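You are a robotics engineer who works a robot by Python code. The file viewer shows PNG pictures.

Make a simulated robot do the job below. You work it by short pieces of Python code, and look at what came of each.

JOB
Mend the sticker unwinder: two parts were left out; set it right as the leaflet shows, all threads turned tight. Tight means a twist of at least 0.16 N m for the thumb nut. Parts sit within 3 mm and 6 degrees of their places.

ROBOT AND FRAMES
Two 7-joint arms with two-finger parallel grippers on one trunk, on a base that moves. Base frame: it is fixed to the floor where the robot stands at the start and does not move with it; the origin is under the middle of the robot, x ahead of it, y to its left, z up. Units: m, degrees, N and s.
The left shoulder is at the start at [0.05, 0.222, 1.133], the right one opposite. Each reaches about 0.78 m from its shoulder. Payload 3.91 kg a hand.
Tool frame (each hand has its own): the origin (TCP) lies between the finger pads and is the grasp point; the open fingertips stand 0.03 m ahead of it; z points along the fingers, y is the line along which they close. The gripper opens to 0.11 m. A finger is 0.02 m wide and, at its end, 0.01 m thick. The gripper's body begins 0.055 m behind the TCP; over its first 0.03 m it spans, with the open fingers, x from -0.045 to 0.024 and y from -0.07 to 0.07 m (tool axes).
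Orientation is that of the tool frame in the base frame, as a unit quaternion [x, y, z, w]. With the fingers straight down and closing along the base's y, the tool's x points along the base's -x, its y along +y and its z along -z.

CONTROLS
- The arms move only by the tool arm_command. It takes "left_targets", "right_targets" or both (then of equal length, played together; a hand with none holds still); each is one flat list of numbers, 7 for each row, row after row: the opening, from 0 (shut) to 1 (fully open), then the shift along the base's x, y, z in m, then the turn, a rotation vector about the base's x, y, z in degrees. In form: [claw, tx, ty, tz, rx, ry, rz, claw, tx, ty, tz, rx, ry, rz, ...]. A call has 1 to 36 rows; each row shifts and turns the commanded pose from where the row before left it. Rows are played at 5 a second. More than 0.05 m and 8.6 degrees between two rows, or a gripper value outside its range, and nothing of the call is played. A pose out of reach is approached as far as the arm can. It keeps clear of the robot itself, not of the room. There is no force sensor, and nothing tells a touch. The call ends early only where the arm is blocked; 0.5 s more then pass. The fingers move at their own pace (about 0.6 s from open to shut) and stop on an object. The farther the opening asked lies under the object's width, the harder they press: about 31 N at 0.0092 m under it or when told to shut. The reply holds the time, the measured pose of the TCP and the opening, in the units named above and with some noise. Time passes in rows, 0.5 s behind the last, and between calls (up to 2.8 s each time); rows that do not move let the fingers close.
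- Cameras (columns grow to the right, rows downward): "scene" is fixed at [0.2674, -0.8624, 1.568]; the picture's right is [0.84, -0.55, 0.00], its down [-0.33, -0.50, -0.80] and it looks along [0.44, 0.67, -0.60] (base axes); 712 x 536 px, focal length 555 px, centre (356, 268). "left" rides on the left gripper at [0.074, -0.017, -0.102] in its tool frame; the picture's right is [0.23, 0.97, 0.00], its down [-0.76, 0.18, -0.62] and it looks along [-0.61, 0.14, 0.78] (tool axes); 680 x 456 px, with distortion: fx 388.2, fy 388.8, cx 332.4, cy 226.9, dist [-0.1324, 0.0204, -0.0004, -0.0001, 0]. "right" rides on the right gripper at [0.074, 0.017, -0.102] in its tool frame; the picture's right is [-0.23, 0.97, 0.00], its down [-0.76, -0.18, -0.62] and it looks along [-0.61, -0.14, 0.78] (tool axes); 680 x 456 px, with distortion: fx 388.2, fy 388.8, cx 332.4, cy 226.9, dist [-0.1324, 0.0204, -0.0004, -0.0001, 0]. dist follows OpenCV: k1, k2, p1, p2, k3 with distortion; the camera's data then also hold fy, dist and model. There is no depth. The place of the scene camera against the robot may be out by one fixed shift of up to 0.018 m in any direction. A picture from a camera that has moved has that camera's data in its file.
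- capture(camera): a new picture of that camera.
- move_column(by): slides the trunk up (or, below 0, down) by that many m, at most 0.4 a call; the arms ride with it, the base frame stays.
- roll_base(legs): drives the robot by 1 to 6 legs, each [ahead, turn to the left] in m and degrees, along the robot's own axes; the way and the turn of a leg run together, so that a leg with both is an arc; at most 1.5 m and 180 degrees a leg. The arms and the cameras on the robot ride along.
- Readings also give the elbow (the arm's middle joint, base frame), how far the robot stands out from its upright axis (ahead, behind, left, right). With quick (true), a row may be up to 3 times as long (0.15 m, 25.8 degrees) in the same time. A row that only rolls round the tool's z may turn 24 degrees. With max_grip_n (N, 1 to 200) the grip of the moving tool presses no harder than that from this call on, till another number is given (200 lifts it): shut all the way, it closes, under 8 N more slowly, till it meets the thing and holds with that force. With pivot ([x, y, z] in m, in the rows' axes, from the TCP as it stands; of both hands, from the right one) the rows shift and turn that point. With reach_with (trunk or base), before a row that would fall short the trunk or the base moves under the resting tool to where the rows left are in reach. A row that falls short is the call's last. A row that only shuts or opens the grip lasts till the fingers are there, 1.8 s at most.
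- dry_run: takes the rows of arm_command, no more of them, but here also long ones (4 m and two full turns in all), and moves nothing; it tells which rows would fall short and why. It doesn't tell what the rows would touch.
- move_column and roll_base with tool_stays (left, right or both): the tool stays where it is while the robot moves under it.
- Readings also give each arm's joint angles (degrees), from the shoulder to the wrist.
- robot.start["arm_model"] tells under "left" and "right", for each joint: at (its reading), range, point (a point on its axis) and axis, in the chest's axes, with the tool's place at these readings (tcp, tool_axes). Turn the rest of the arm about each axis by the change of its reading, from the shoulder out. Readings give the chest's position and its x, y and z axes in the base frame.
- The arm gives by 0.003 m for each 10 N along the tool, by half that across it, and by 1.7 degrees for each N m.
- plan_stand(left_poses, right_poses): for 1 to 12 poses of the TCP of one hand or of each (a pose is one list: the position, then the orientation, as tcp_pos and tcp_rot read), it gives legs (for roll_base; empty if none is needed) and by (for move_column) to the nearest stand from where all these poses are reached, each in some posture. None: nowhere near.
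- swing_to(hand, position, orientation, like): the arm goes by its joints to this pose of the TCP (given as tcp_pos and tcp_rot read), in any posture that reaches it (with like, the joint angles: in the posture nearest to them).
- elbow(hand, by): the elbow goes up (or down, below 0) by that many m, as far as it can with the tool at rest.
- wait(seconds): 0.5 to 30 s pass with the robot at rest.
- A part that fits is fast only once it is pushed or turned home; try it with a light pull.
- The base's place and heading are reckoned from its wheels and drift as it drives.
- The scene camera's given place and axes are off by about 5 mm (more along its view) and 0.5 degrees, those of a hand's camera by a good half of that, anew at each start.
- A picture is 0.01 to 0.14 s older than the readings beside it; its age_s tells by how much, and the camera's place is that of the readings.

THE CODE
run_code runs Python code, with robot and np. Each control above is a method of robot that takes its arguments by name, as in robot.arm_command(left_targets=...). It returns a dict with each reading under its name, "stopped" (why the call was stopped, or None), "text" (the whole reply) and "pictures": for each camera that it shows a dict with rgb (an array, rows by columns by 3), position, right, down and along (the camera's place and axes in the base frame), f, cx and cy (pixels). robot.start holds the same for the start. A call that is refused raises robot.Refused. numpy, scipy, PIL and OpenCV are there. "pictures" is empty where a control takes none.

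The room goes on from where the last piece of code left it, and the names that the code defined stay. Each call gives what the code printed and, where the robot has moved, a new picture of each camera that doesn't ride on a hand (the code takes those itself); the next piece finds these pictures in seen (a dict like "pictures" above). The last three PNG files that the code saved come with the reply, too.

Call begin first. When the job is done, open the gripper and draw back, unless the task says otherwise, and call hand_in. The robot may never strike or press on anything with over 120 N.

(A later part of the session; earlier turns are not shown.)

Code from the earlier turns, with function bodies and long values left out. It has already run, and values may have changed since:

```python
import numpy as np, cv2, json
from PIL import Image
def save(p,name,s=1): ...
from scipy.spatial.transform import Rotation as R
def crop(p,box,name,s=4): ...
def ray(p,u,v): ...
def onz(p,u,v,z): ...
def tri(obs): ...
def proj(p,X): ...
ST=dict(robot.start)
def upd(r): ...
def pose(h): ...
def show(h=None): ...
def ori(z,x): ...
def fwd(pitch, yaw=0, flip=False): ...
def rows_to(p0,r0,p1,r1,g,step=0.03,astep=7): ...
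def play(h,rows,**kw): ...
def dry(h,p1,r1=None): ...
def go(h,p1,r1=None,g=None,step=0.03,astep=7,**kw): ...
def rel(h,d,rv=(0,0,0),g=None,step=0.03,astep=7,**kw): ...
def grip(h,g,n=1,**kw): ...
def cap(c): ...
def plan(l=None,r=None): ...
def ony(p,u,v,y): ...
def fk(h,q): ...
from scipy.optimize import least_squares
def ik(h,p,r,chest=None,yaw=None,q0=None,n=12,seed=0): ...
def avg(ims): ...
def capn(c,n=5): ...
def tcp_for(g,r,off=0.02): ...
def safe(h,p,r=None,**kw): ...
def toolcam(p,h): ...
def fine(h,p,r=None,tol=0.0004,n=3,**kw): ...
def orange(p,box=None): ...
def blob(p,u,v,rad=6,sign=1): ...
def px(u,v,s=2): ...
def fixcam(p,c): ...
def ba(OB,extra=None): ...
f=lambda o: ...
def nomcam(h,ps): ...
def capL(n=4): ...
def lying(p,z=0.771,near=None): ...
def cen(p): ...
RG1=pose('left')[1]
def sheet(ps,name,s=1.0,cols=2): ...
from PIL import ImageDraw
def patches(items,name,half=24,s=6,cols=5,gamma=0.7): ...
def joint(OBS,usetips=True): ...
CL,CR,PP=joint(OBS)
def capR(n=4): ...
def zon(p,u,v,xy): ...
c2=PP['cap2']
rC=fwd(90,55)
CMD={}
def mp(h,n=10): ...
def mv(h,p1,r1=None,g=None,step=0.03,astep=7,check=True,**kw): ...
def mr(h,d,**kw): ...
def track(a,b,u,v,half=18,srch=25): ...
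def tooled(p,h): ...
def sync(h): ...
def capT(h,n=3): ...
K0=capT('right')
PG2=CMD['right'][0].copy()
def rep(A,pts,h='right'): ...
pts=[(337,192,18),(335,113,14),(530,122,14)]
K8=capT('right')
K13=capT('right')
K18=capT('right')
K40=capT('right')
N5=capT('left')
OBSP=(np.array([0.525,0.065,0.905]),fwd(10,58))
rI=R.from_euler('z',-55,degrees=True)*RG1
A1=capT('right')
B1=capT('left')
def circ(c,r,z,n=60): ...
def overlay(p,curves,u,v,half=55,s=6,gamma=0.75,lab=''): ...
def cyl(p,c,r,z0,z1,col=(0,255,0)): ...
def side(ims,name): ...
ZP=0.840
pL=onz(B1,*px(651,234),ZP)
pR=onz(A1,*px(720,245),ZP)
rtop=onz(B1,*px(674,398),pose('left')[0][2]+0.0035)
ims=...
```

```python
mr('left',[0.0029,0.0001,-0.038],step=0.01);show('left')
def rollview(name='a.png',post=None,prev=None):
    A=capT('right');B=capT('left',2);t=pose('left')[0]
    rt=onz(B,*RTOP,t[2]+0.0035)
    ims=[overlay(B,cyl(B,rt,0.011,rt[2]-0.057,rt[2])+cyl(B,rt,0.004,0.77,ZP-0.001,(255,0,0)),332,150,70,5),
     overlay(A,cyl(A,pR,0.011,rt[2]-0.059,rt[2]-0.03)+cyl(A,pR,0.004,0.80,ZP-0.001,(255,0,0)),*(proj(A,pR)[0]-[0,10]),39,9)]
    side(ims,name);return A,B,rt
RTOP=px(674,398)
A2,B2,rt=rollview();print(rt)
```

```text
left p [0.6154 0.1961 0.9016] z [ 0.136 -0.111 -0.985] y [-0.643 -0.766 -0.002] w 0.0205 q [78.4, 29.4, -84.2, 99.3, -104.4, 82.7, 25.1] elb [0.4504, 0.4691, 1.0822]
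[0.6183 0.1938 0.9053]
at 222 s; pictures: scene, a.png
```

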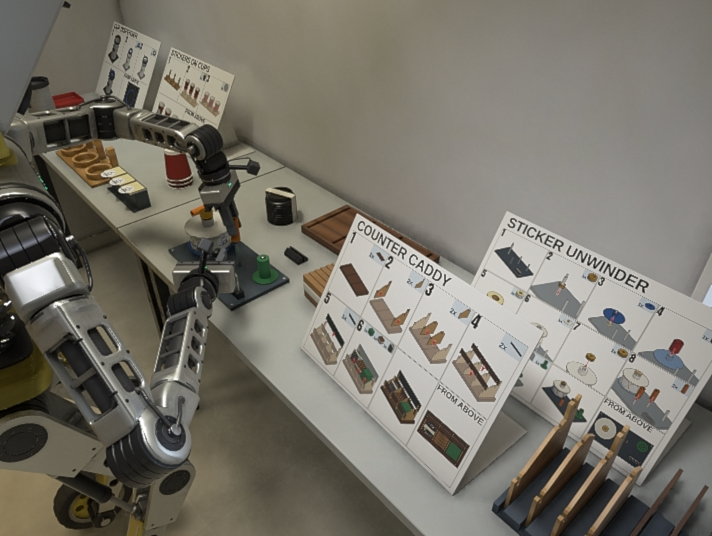

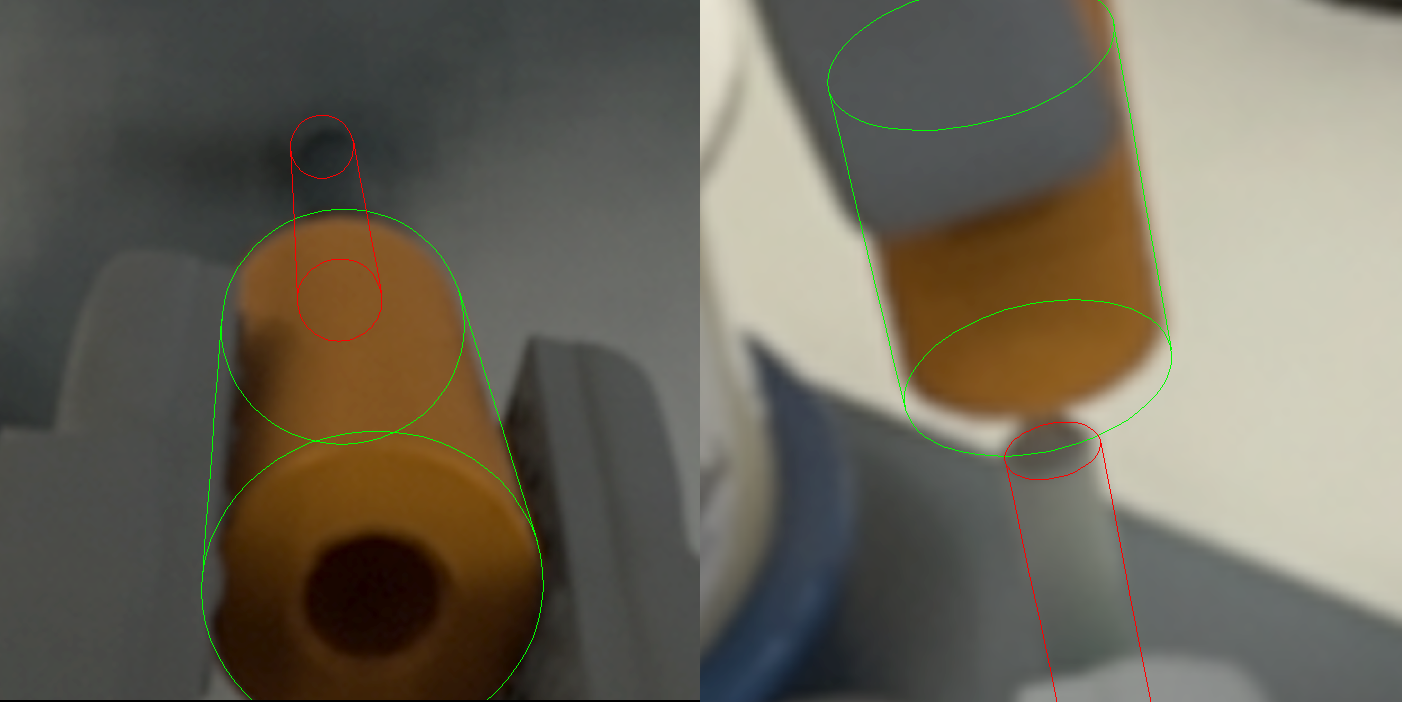

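```python
mr('left',[-0.0004,-0.0005,-0.003],step=0.002)
def ztrack(A,u,v,xy,half=14):
    B=cap('right');t,m=track(A,B,u,v,half,30);return round((zon(A,u+t[0],v+t[1],xy)[2]-zon(A,u,v,xy)[2])*1e3,1),t.round(1),m
A3,B3,rt=rollview('a.png');z0=CMD['left'][0][2]
ub,vb=proj(A3,[pR[0]-0.006,pR[1]-0.009,rt[2]-0.057])[0]
for i in range(4):
    mr('left',[0,0,-0.0025],step=0.0015)
    z=ztrack(A3,ub-2,vb-22,pR[:2]-[0.012,0.016]);c=(CMD['left'][0][2]-z0)*1e3
    print(round(c,1),'meas',round((pose('left')[0][2]-z0)*1e3,1),z,track(B3,cap('left'),*RTOP),ST['left_width'])
    if z[0]-c>3.0: break
A4,B4,rt=rollview('b.png');print(rt)
```

```text
-2.5 meas -2.3 (np.float64(-2.2), array([0.7, 2.9], dtype=float32), 0.96) (array([ 0.0067, -0.023 ], dtype=float32), 1.0) 0.0205
-5.0 meas -5.7 (np.float64(-4.1), array([1.2, 5.3], dtype=float32), 0.91) (array([-0.0139, -0.0156], dtype=float32), 1.0) 0.0205
-7.5 meas -6.5 (np.float64(-6.3), array([1.6, 8.2], dtype=float32), 0.86) (array([-0.0048, -0.0133], dtype=float32), 1.0) 0.0205
-10.0 meas -7.0 (np.float64(-7.4), array([1.7, 9.6], dtype=float32), 0.85) (array([ 0.0174, -0.0373], dtype=float32), 1.0) 0.0205
[0.6189 0.1926 0.8956]
at 228 s; pictures: scene, a.png, b.png
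```

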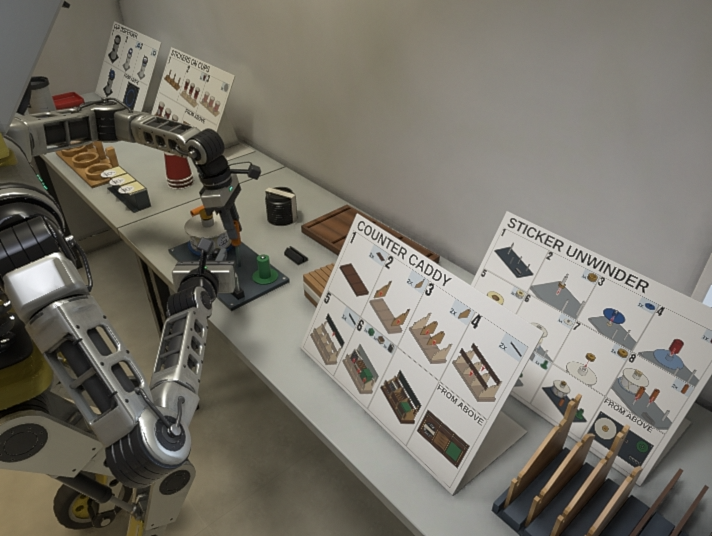

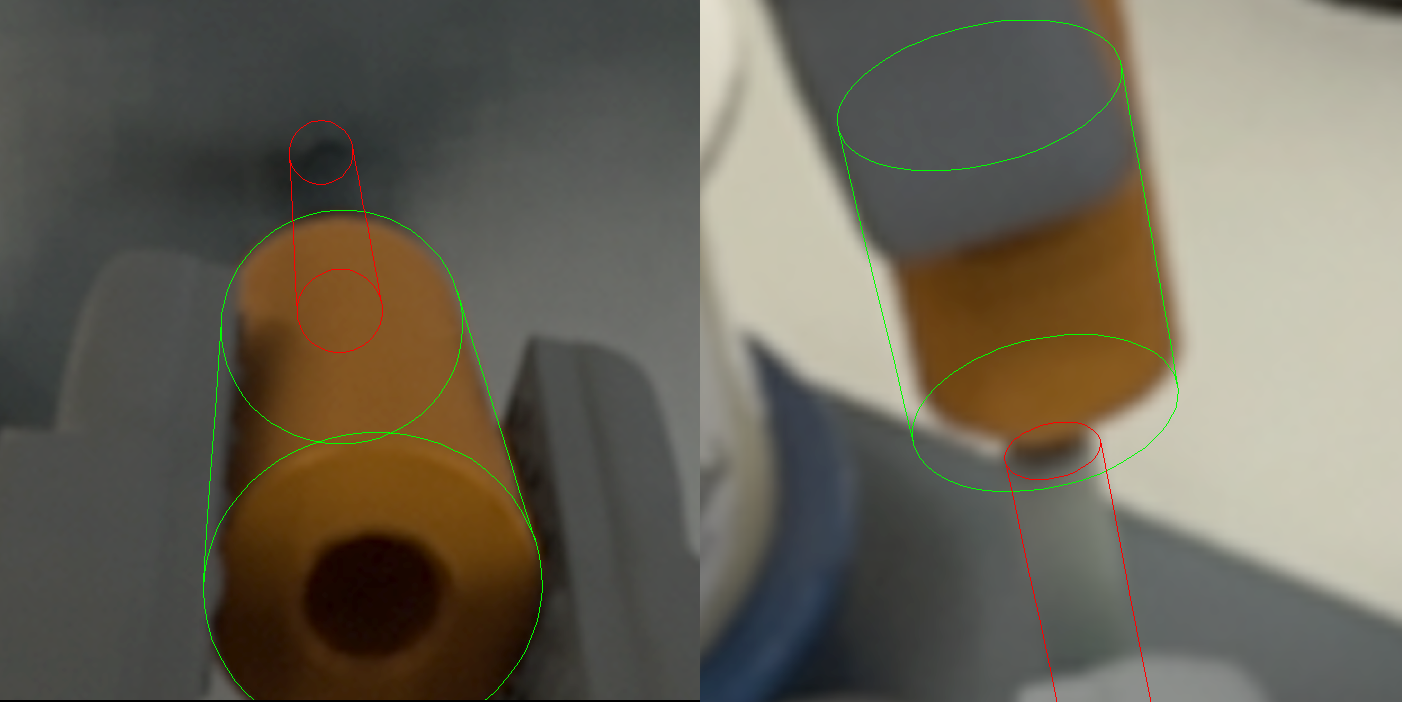

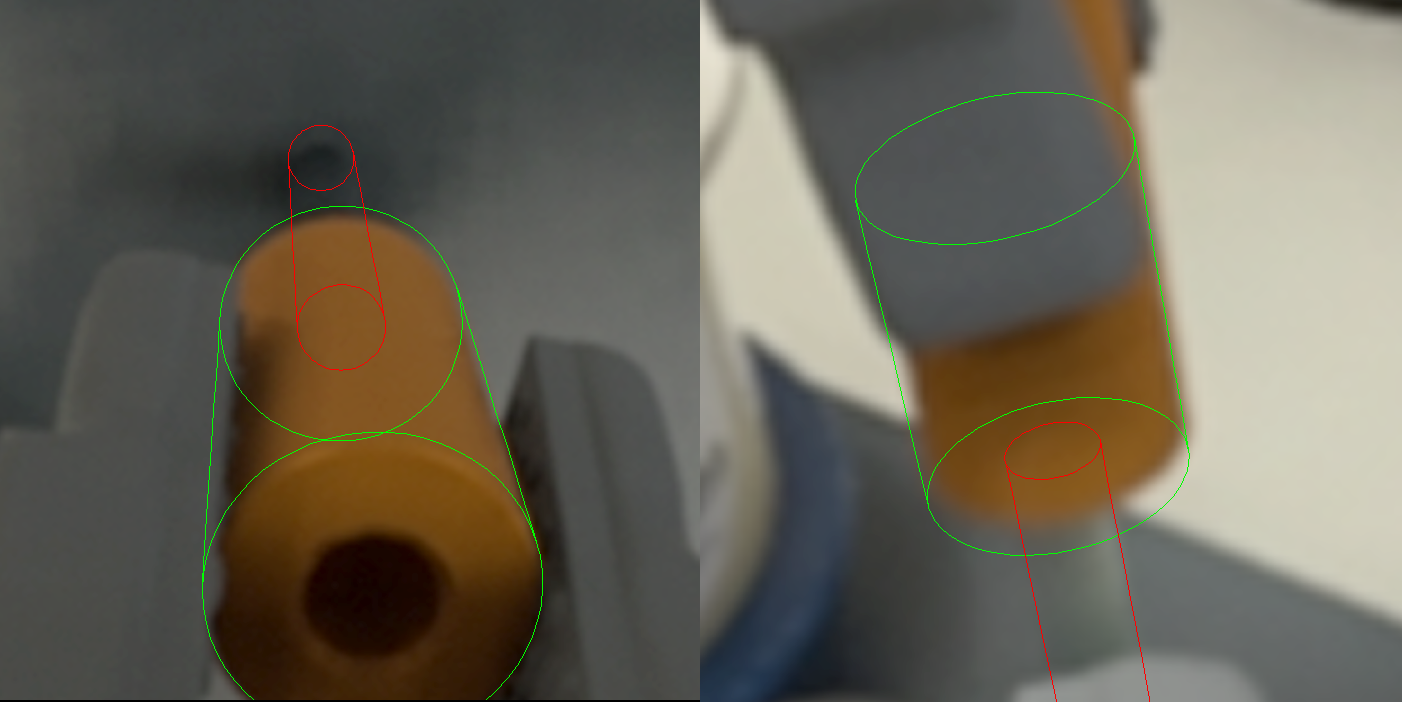

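```python
def zrep():
    z=ztrack(A3,ub-2,vb-22,pR[:2]-[0.012,0.016]);c=(CMD['left'][0][2]-z0)*1e3
    print(round(c,1),'meas',round((pose('left')[0][2]-z0)*1e3,1),z,track(B3,cap('left'),*RTOP),ST['left_width']);return z[0]-c
mr('left',[-0.0005,0.0004,0]);lag=zrep()
if lag<2:
    mr('left',[0,0,-0.002],step=0.001);lag=zrep()
A4,B4,rt=rollview('b.png');print(rt)
```

```text
-10.0 meas -9.6 (np.float64(-9.0), array([ 0.8, 12. ], dtype=float32), 0.84) (array([ 0.002 , -0.0416], dtype=float32), 1.0) 0.0205
-12.0 meas -11.7 (np.float64(-10.8), array([ 1.4, 14.2], dtype=float32), 0.82) (array([-0.0307, -0.028 ], dtype=float32), 1.0) 0.0205
[0.6179 0.1931 0.8906]
at 230 s; pictures: scene, b.png
```

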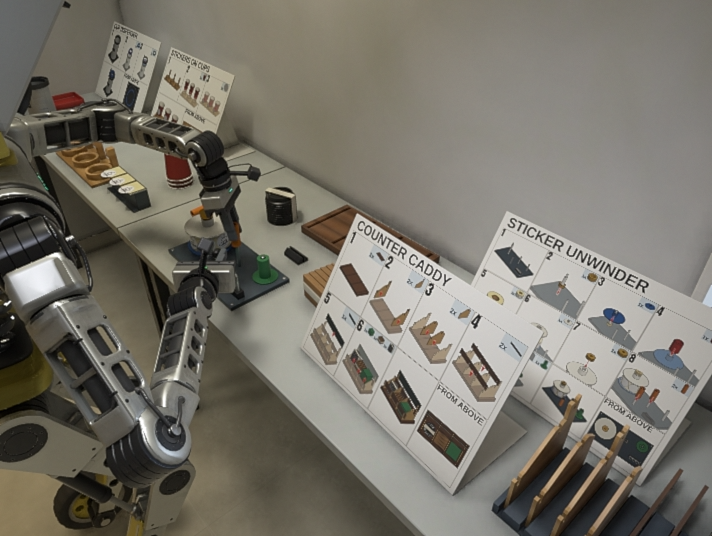

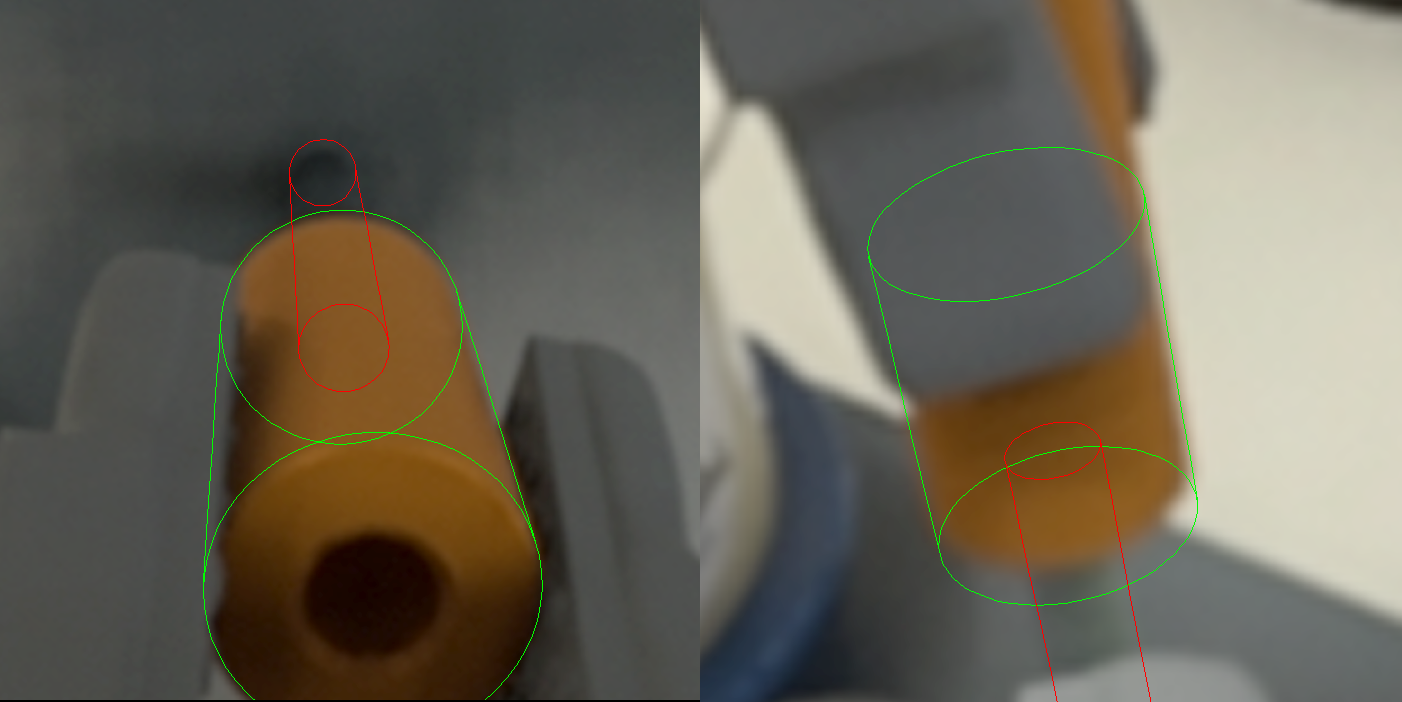

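```python
def slide(h,zend,ref,uv,dz=0.006,maxlag=0.003):
    off=0
    while CMD[h][0][2]>zend+1e-6:
        d=min(dz,CMD[h][0][2]-zend);mr(h,[0,0,-d],step=0.003)
        e=(pose(h)[0]-CMD[h][0]);t,m=track(ref,cap(h),*uv)
        print(round(CMD[h][0][2],4),(e*1e3).round(1),t.round(1),m,ST[h+'_width'])
        if e[2]>maxlag or np.linalg.norm(t)>2.5: print('HALT');return False
    return True
ok=slide('left',0.8265,B3,RTOP)
A5=capT('right');B5=capT('left',2);sheet([A5,B5],'a.png',1.2)
```

```text
0.881 [ 0.1 -0.7  0.9] [-0.  -0.1] 1.0 0.0205
0.875 [ 0.8 -1.1  1.3] [-0.  -0.1] 1.0 0.0205
0.869 [ 0.6 -1.2  0.9] [-0.  -0.1] 1.0 0.0205
0.863 [ 1.  -1.2 -0.7] [-0.  -0.1] 1.0 0.0205
0.857 [-0.3 -1.7  1.6] [-0. -0.] 1.0 0.0205
0.851 [ 0.2 -0.8  0.7] [0.1 0.1] 0.98 0.0205
0.845 [ 0.2 -1.   1. ] [0.1 0.1] 0.98 0.0205
0.839 [ 0.3 -2.2  0.6] [ 0.5 -0.4] 0.85 0.0205
0.833 [ 0.3 -2.   2. ] [25.   6.6] 0.57 0.0205
HALT
at 239 s; pictures: scene, a.png
```

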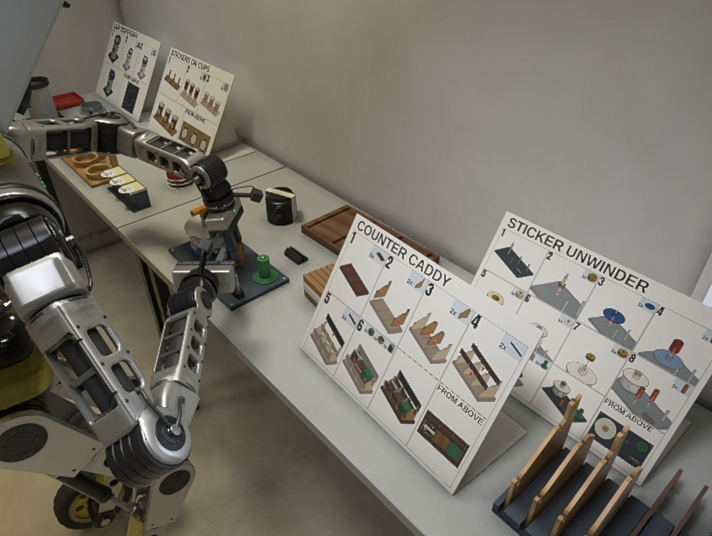

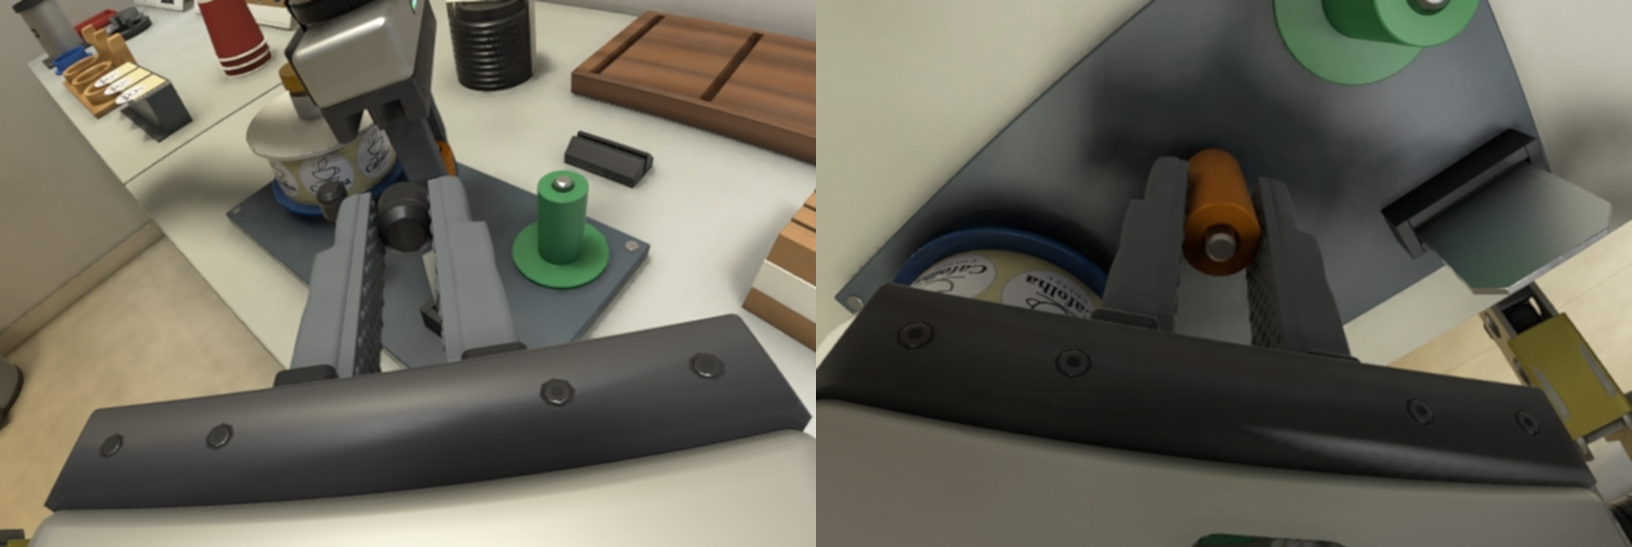

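```python
mr('left',[0.0002,-0.0006,-0.004],step=0.002);print((pose('left')[0]-CMD['left'][0])*1e3)
mr('left',[0,0,-0.004],step=0.002);print((pose('left')[0]-CMD['left'][0])*1e3,pose('left')[0])
B6=capT('left',2)
play('left',[[g,0,0,0,0,0,0] for g in (0.24,0.24,0.32)])
B7=capT('left',2)
mr('left',[0,0,0.05],step=0.012);mr('left',[0,0,0.07],step=0.03)
A8=capT('right');B8=capT('left',2)
sheet([B6,B7,A8,B8],'a.png',1.1)
```

```text
[ 1.2 -0.5  0.3]
[-0.1 -0.1  0.3] [0.6151 0.1953 0.8253]
at 246 s; pictures: scene, a.png
```

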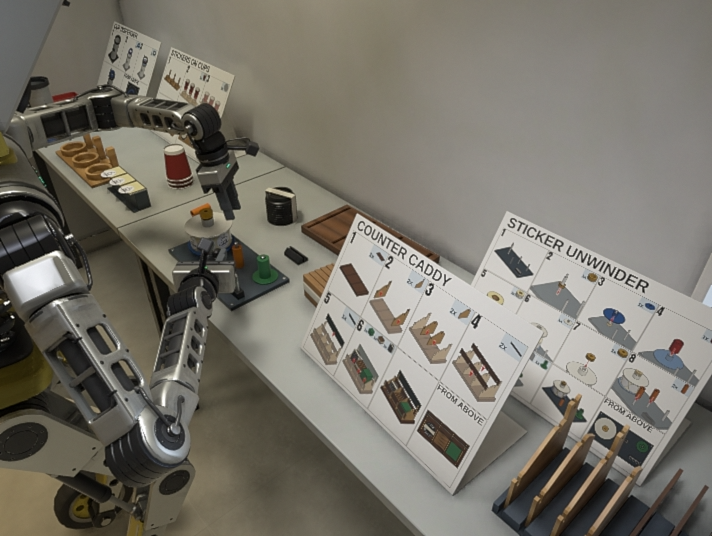

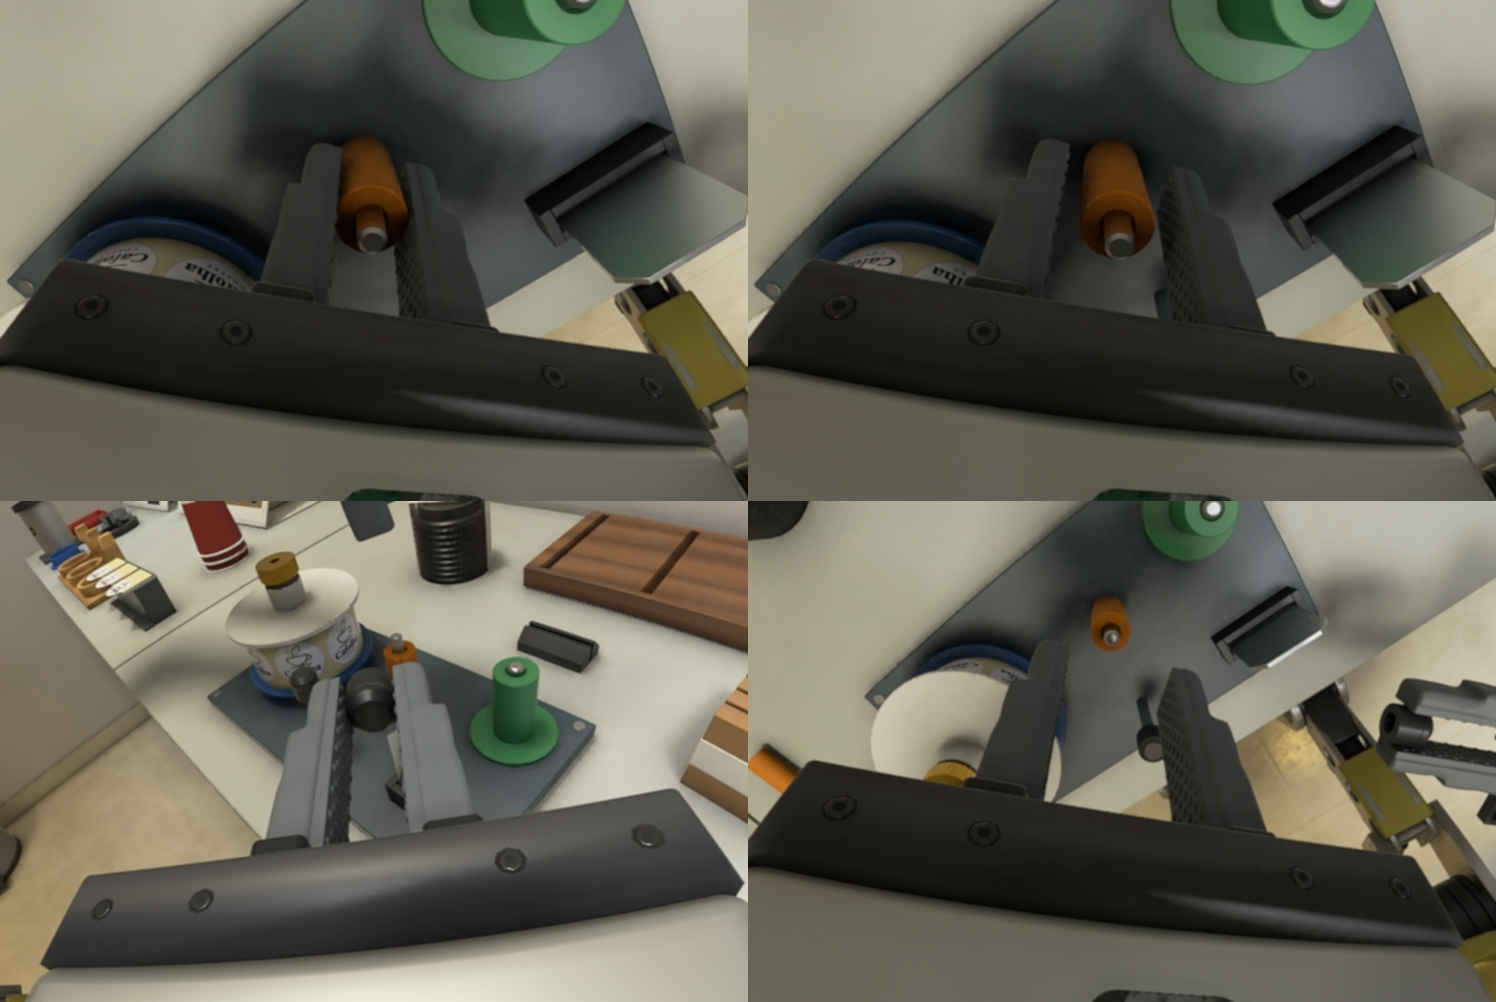

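```python
mv('left',[0.55,0.31,0.99],fwd(55,-35),g=1.0)
mv('left',[0.50,0.30,0.925],fwd(18,-35));show('left')
mv('right',[0.56,0.10,0.96],fwd(50,55))
mv('right',PG2+[0,0,0.07],rC)
mv('right',PG2+[0,0,0.018],rC,step=0.012);show('right')
J=capT('right');JL=capT('left')
sheet([K18,J],'a.png',1.2);save(JL,'b.png',2)
```

```text
left p [0.4999 0.2993 0.9257] z [ 0.782 -0.541 -0.31 ] y [-0.57  -0.821 -0.004] w 0.11 q [-29.9, 43.6, 3.9, 141.1, -124.9, 30.8, -15.8] elb [0.0914, 0.5209, 0.9447]
right p [0.6166 0.1919 0.8801] z [ 0.009  0.    -1.   ] y [ 0.819 -0.573  0.007] w 0.0172 q [69.7, -1.6, -73.9, 70.4, -115.4, 97.8, 16.6] elb [0.5081, -0.0751, 1.0386]
at 256 s; pictures: scene, a.png, b.png
```

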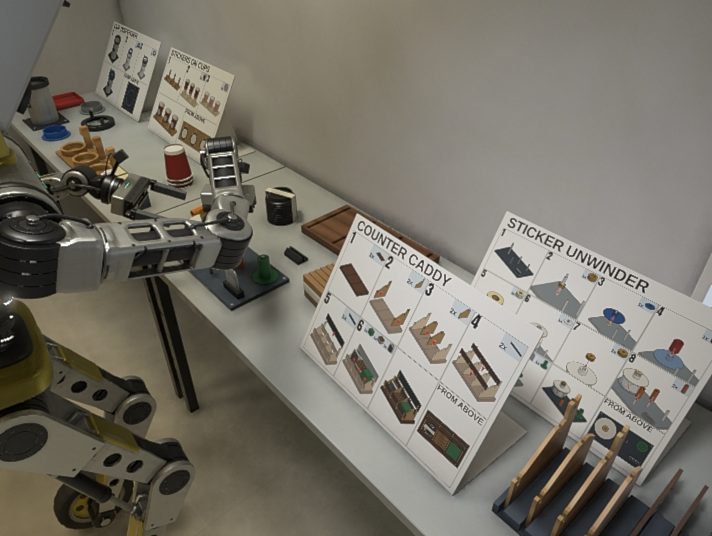

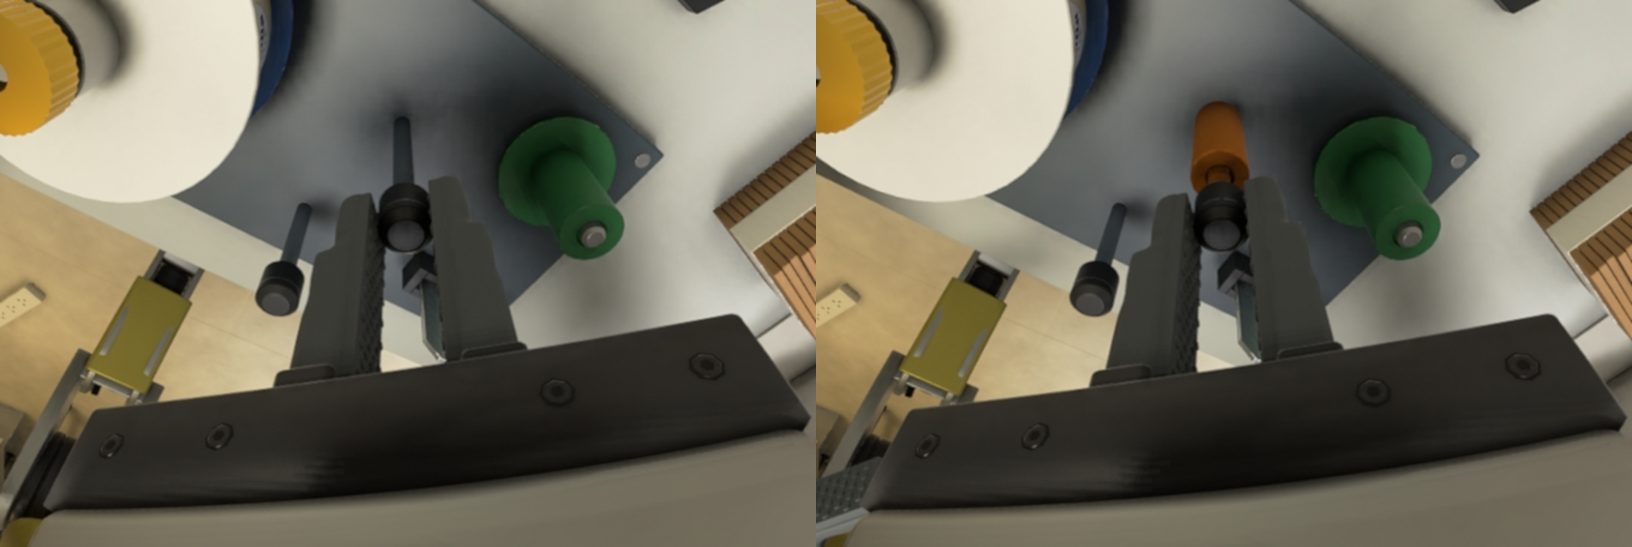

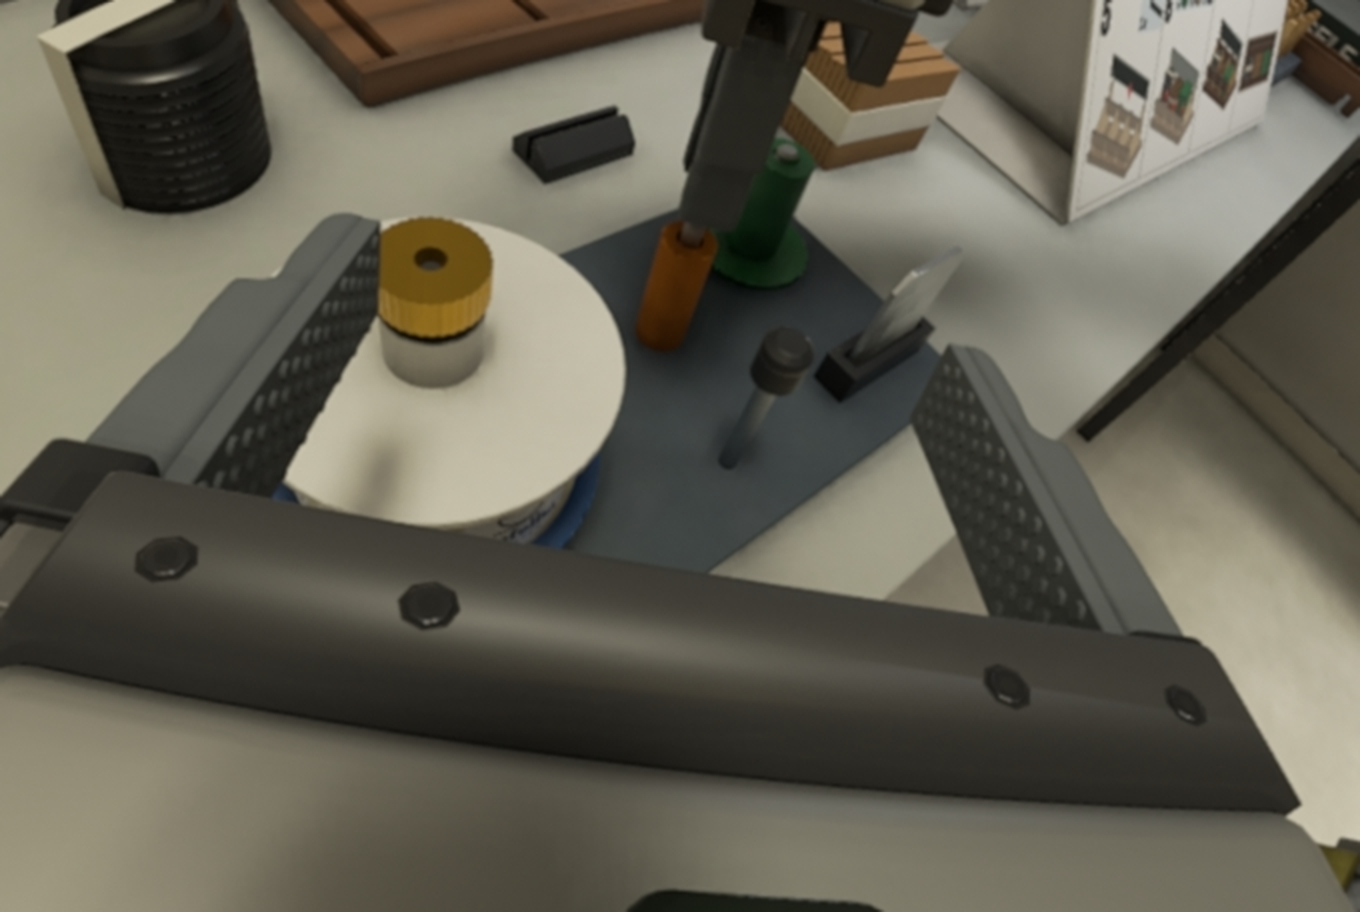

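```python
def gray(p): return cv2.cvtColor(p['rgb'],cv2.COLOR_RGB2GRAY).astype(np.float32)
def onzs(p,U,z):
    K=np.array([[p['f'],0,p['cx']],[0,p['fy'],p['cy']],[0,0,1.]])
    xy=cv2.undistortPointsIter(U.reshape(-1,1,2).astype(float),K,np.array(p['dist'],float),None,None,(3,30,1e-9))[:,0]
    d=xy[:,:1]*p['right']+xy[:,1:]*p['down']+p['along'];return p['position']+d*((z-p['position'][2])/d[:,2:])
def relpose(ref,cur,feats,mouth,verbose=False):
    # feats: (u,v,z,half) in ref; mouth: world point fixed to the camera at ref. returns its displacement
    cam=dict(cur);Gr,Gc=gray(ref),gray(cur)
    for it,sr in enumerate((12,4)):
        obs=[]
        for u,v,z,hf in feats:
            X=onz(ref,u,v,z);q=proj(cam,X)[0];qi=np.round(q).astype(int)
            if not(hf+sr<=qi[0]<680-hf-sr and hf+sr<=qi[1]<456-hf-sr): continue
            gx,gy=np.meshgrid(np.arange(-hf,hf+1)+qi[0],np.arange(-hf,hf+1)+qi[1])
            m=proj(ref,onzs(cam,np.c_[gx.ravel(),gy.ravel()],z)).astype(np.float32)
            T=cv2.remap(Gr,m[:,0].reshape(gx.shape),m[:,1].reshape(gx.shape),cv2.INTER_CUBIC)
            s=cv2.matchTemplate(Gc[qi[1]-hf-sr:qi[1]+hf+sr+1,qi[0]-hf-sr:qi[0]+hf+sr+1],T,cv2.TM_CCOEFF_NORMED);_,mx,_,(x,y)=cv2.minMaxLoc(s)
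            if mx<0.75 or not(0<x<2*sr and 0<y<2*sr): continue
            f=lambda a,b,c:0.5*(a-c)/(a-2*b+c)
            obs.append((X,q+[x-sr+f(*s[y,x-1:x+2]),y-sr+f(*s[y-1:y+2,x])]))
        Xs=np.array([o[0] for o in obs]);Us=np.array([o[1] for o in obs])
        sol=least_squares(lambda c:np.r_[((proj(fixcam(cur,c),Xs)-Us)/0.2).ravel(),c[:3]/0.003,c[3:]/0.006],np.zeros(6),loss='soft_l1',x_scale=0.001)
        cam=fixcam(cur,sol.x)
    res=np.abs(proj(cam,Xs)-Us).max(1)
    Mr=np.stack([ref['right'],ref['down'],ref['along']],1);Mc=np.stack([cam['right'],cam['down'],cam['along']],1)
    d=cam['position']+Mc@(Mr.T@(mouth-ref['position']))-mouth
    rv=R.from_matrix(Mc@Mr.T).as_rotvec(degrees=True)
    print('d mm',(d*1e3).round(2),'rot',rv.round(2),'n',len(obs),'res',res.round(1) if verbose else round(float(np.median(res)),2))
    return d,rv
F2=[(549,148,0.772,9),(508,220,0.831,14),(567,143,0.77,7),(225,278,0.847,18),(249,189,0.773,8),(612,191,0.775,8),(603,17,0.762,6),(151,180,0.80,0),(470,118,0.774,8),(424,165,0.774,8)]
F2=[f for f in F2 if f[3]>0 and f[:2] not in[(470,118),(424,165)]]+[(655,228,0.826,10)]
MO2=np.r_[c2[:2],0.831]
patches([(str(i),K0,f[0],f[1]) for i,f in enumerate(F2)],'a.png',half=20,s=5,cols=4)
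for n,p in dict(K8=K8,K13=K13,K18=K18,K40=K40,J=J).items(): print(n);relpose(K0,p,F2,MO2,True)
print(track(K0,J,337,192))
```

```text
K8
d mm [ 0.35 -0.52  8.02] rot [ 0.2  -0.01 -0.09] n 8 res [0.1 0.  0.3 0.3 0.3 0.4 0.4 1.4]
K13
d mm [-0.03 -1.6  13.58] rot [ 0.35 -0.17 -0.16] n 8 res [0.3 0.  0.4 0.7 0.7 0.8 0.5 2.5]
K18
d mm [ 0.25 -0.64 18.5 ] rot [ 0.24 -0.09 -0.17] n 8 res [0.3 0.  0.4 0.4 0.6 1.1 0.6 3.1]
K40
d mm [ 0.45  0.03 40.94] rot [ 0.01  0.09 -0.08] n 6 res [0.  0.  0.5 0.1 0.1 2.1]
J
d mm [-0.03 -1.36 17.95] rot [ 0.52 -0.38 -0.13] n 8 res [0.4 0.  0.4 0.5 0.8 0.9 0.8 3.4]
(array([-0.1862, -1.0627], dtype=float32), 0.97)
at 256 s; pictures: a.png
```

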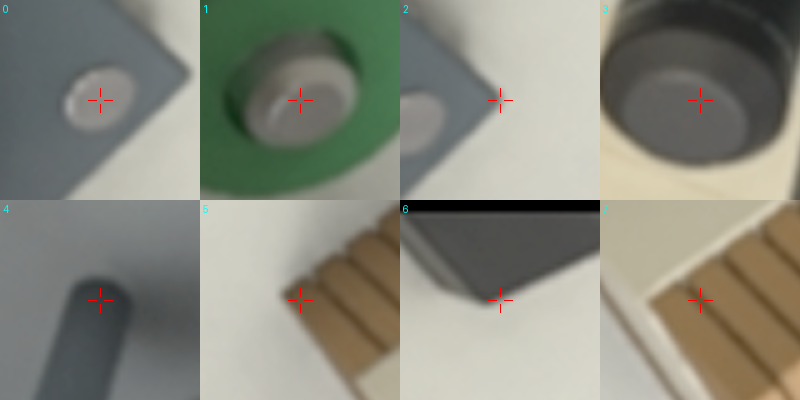

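```python
F2=F2[:5]+[(612,191,0.763,8),F2[6]]
def where(ref,F,MO,h='right',uv=(337,195)):
    upd(robot.wait(seconds=0.5));p=fixcam(capn(h,2),CR if h=='right' else CL);d,rv=relpose(ref,p,F,MO);t,m=track(ref,p,*uv,13,8)
    print('   cmd',((CMD[h][0]-PG)*1e3).round(1),'slip px',t.round(2),m,'w',ST[h+'_width']);return d,p
PG=PG2
for n,p in dict(K8=K8,J=J).items(): print(n);d,_=relpose(K0,p,F2,MO2,True)
mr('right',[-d[0],-d[1],0.0125-d[2]],step=0.003)
for i in range(4):
    d,p=where(K0,F2,MO2)
    if np.linalg.norm(d[:2])<0.0005: break
    mr('right',[-0.7*d[0],-0.7*d[1],0])
JL=capT('left')
side([overlay(p,[],337,170,50,7),overlay(JL,[],345,115,50,7)],'a.png')
```

```text
K8
d mm [ 0.31 -0.39  8.09] rot [ 0.1  -0.03 -0.05] n 7 res [0.2 0.1 0.1 0.1 0.2 0.2 0.2]
J
d mm [-0.17 -1.07 17.97] rot [ 0.24 -0.33 -0.  ] n 7 res [0.1 0.2 0.1 0.1 0.3 0.3 0.8]
d mm [-0.48  0.34 12.82] rot [ 0.28 -0.36  0.06] n 7 res 0.13
   cmd [ 0.2  1.1 12.5] slip px [-0.22 -0.99] 0.99 w 0.0172
d mm [-0.36  0.29 12.89] rot [ 0.27 -0.36  0.05] n 7 res 0.12
   cmd [ 0.5  0.8 12.5] slip px [-0.21 -0.98] 0.99 w 0.0172
at 259 s; pictures: scene, a.png
```

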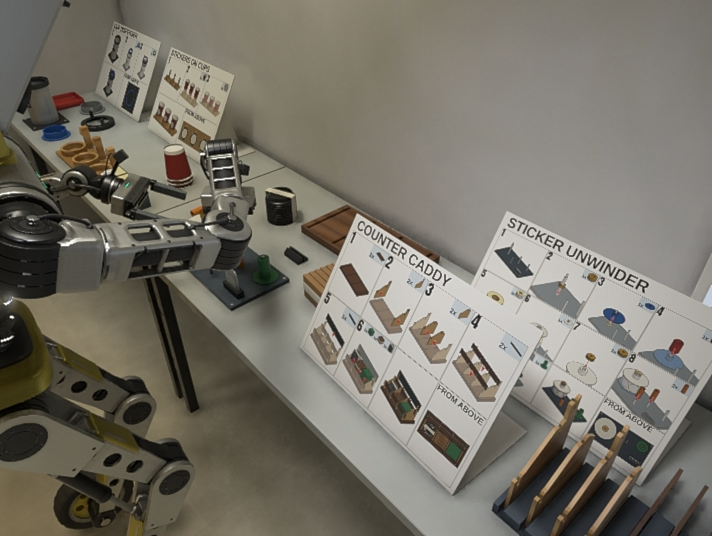

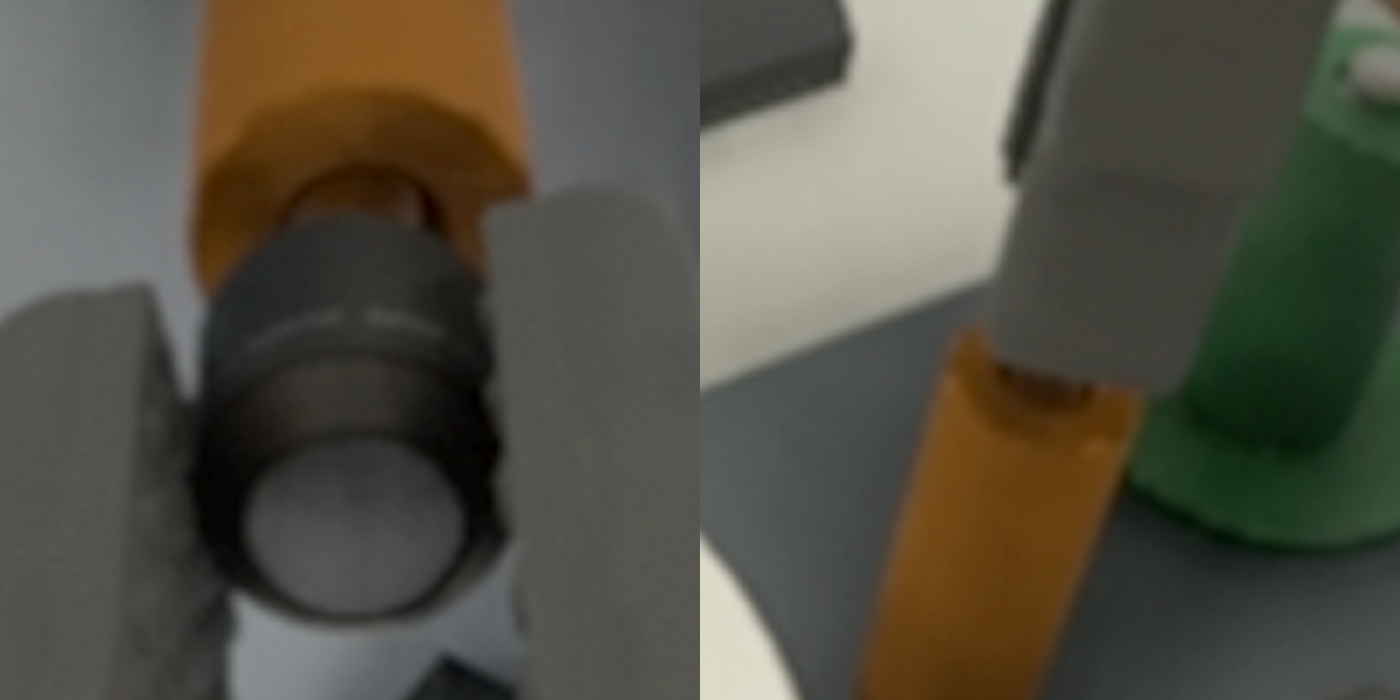

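```python
mr('right',[0.0002,-0.0004,-0.0025],step=0.0015);d,p=where(K0,F2,MO2)
for i in range(4):
    mr('right',[-0.3*d[0],-0.3*d[1],-0.0025],step=0.0015);d,p=where(K0,F2,MO2)
    if d[2]-(CMD['right'][0][2]-PG[2])>0.003: print('lag');break
JL=capT('left')
side([overlay(p,[],337,170,50,7),overlay(JL,[],345,115,50,7)],'a.png')
```

```text
d mm [ 0.43  0.   10.94] rot [ 0.24 -0.32  0.06] n 7 res 0.13
   cmd [ 0.7  0.4 10. ] slip px [-0.26 -0.96] 0.98 w 0.0172
d mm [ 0.25 -0.    8.51] rot [ 0.2  -0.24  0.06] n 7 res 0.11
   cmd [0.6 0.4 7.5] slip px [-0.29 -0.94] 0.98 w 0.0172
d mm [ 0.41 -0.24  5.94] rot [ 0.24 -0.16  0.07] n 7 res 0.13
   cmd [0.5 0.4 5. ] slip px [-0.29 -0.89] 0.98 w 0.0172
d mm [ 0.29 -0.29  3.91] rot [ 0.2  -0.21  0.07] n 7 res 0.1
   cmd [0.4 0.5 2.5] slip px [-0.25 -0.85] 0.98 w 0.0172
d mm [ 0.25 -0.25  1.45] rot [ 0.16 -0.2   0.07] n 7 res 0.07
   cmd [0.3 0.6 0. ] slip px [-0.25 -0.8 ] 0.98 w 0.0172
at 265 s; pictures: scene, a.png
```

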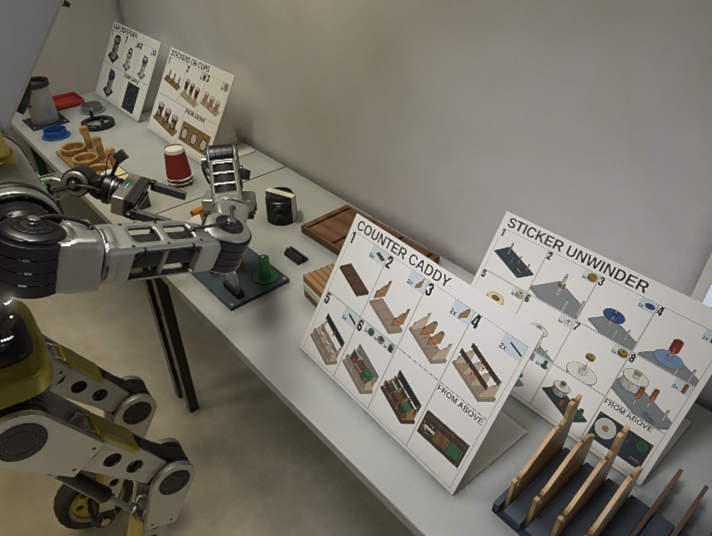

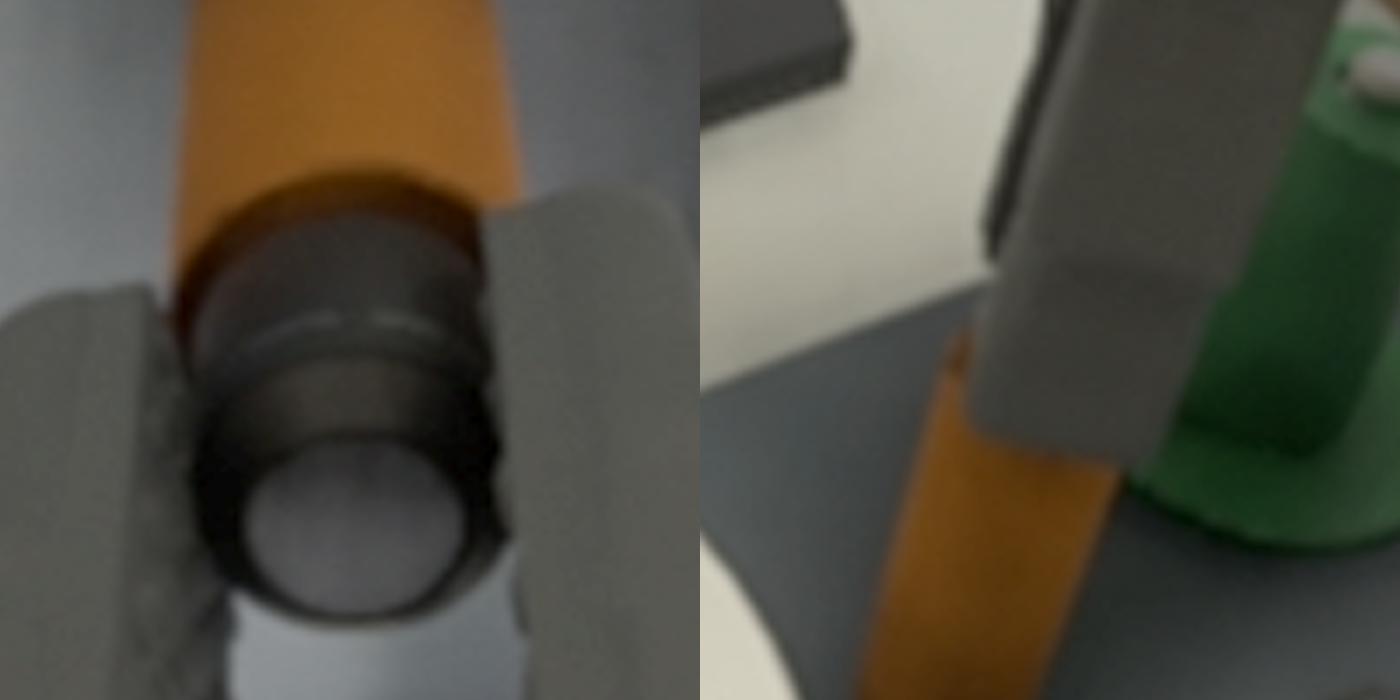

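```python
for i in range(5):
    mr('right',[0,0,-0.0015],step=0.0015);d,p=where(K0,F2,MO2)
    if d[2]-(CMD['right'][0][2]-PG[2])>0.0065: break
```

```text
d mm [ 0.18 -0.21  0.45] rot [ 0.17 -0.22  0.08] n 7 res 0.05
   cmd [ 0.3  0.6 -1.5] slip px [-0.27 -0.8 ] 0.98 w 0.0172
d mm [ 0.18 -0.14 -0.09] rot [ 0.17 -0.23  0.09] n 7 res 0.05
   cmd [ 0.3  0.6 -3. ] slip px [-0.25 -0.78] 0.97 w 0.0172
d mm [ 0.19  0.05 -0.27] rot [ 0.22 -0.28  0.11] n 7 res 0.04
   cmd [ 0.3  0.6 -4.5] slip px [-0.3  -0.74] 0.97 w 0.0172
d mm [ 0.24  0.21 -0.32] rot [ 0.24 -0.3   0.1 ] n 7 res 0.05
   cmd [ 0.3  0.6 -6. ] slip px [-0.31 -0.74] 0.96 w 0.0172
d mm [ 0.15  0.19 -0.24] rot [ 0.19 -0.29  0.13] n 7 res 0.05
   cmd [ 0.3  0.6 -7.5] slip px [-0.19 -0.74] 0.97 w 0.0172
at 270 s; pictures: scene
```

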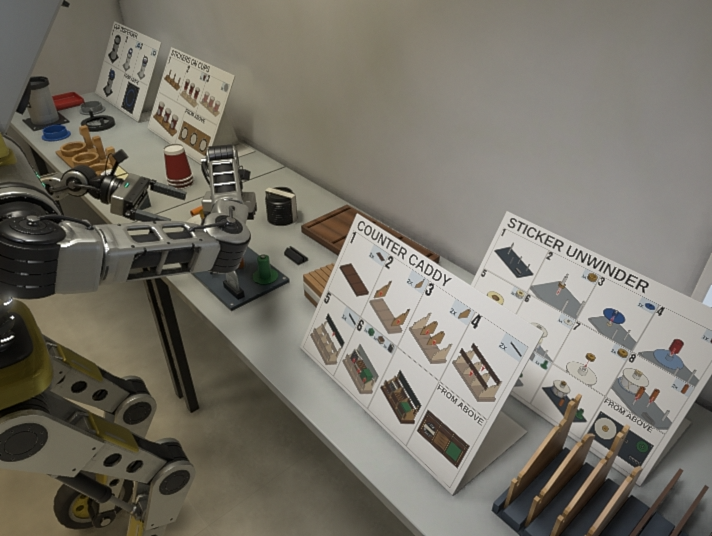

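```python
mr('right',[0,0,0.006],step=0.002);d,p=where(K0,F2,MO2)
mr('right',[0,0,0.002],step=0.001);d,p=where(K0,F2,MO2)
mr('right',[0,0,0.0008],step=0.001);d,p=where(K0,F2,MO2)
mr('right',[0,0,-0.0063],step=0.002);d,p=where(K0,F2,MO2)
mr('right',[0,0,0.004],step=0.002);d,p=where(K0,F2,MO2)
```

```text
d mm [-0.07 -0.07  0.31] rot [ 0.13 -0.11  0.09] n 7 res 0.05
   cmd [ 0.3  0.6 -1.5] slip px [-0.2  -0.75] 0.98 w 0.0172
d mm [-0.07 -0.07  0.31] rot [ 0.13 -0.07  0.08] n 7 res 0.04
   cmd [0.3 0.6 0.5] slip px [-0.28 -0.83] 0.98 w 0.0172
d mm [ 0.22 -0.05  1.81] rot [ 0.19 -0.23  0.09] n 7 res 0.07
   cmd [0.3 0.6 1.3] slip px [-0.23 -0.78] 0.97 w 0.0172
d mm [ 0.32  0.23 -0.4 ] rot [ 0.26 -0.33  0.11] n 7 res 0.04
   cmd [ 0.3  0.6 -5. ] slip px [-0.28 -0.75] 0.96 w 0.0172
d mm [ 0.23  0.17 -0.13] rot [ 0.16 -0.23  0.09] n 7 res 0.04
   cmd [ 0.3  0.6 -1. ] slip px [-0.2  -0.77] 0.98 w 0.0172
at 277 s; pictures: scene
```

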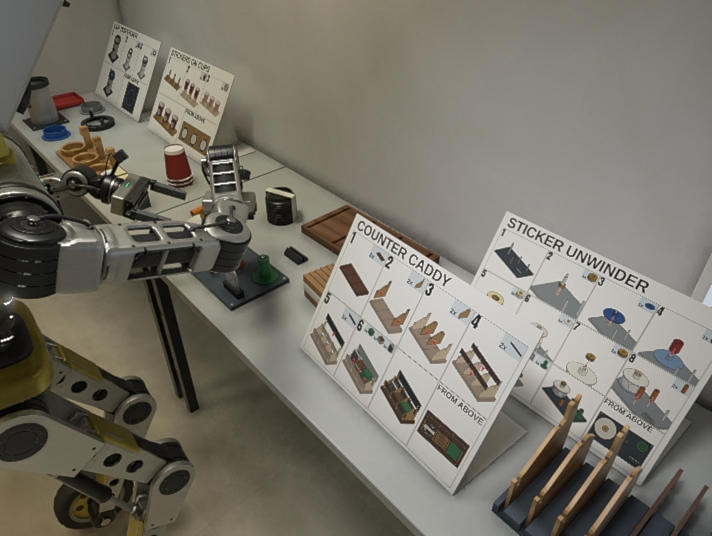

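```python
play('right',[[g,0,0,0,0,0,0] for g in (0.22,0.22,0.3)])
mr('right',[0,0,0.04],step=0.008)
J2=capT('right');JL=capT('left')
side([overlay(J2,[],300,170,100,3),overlay(JL,[],360,150,75,4)],'a.png')
c1=PP['cap1']
print(zon(JL,*proj(JL,c2)[0],c2),proj(JL,[c1,c2]))
```

```text
[0.6169 0.1923 0.848 ] [[397.2367 168.2023]
 [352.1609  98.2406]]
at 282 s; pictures: scene, a.png
```

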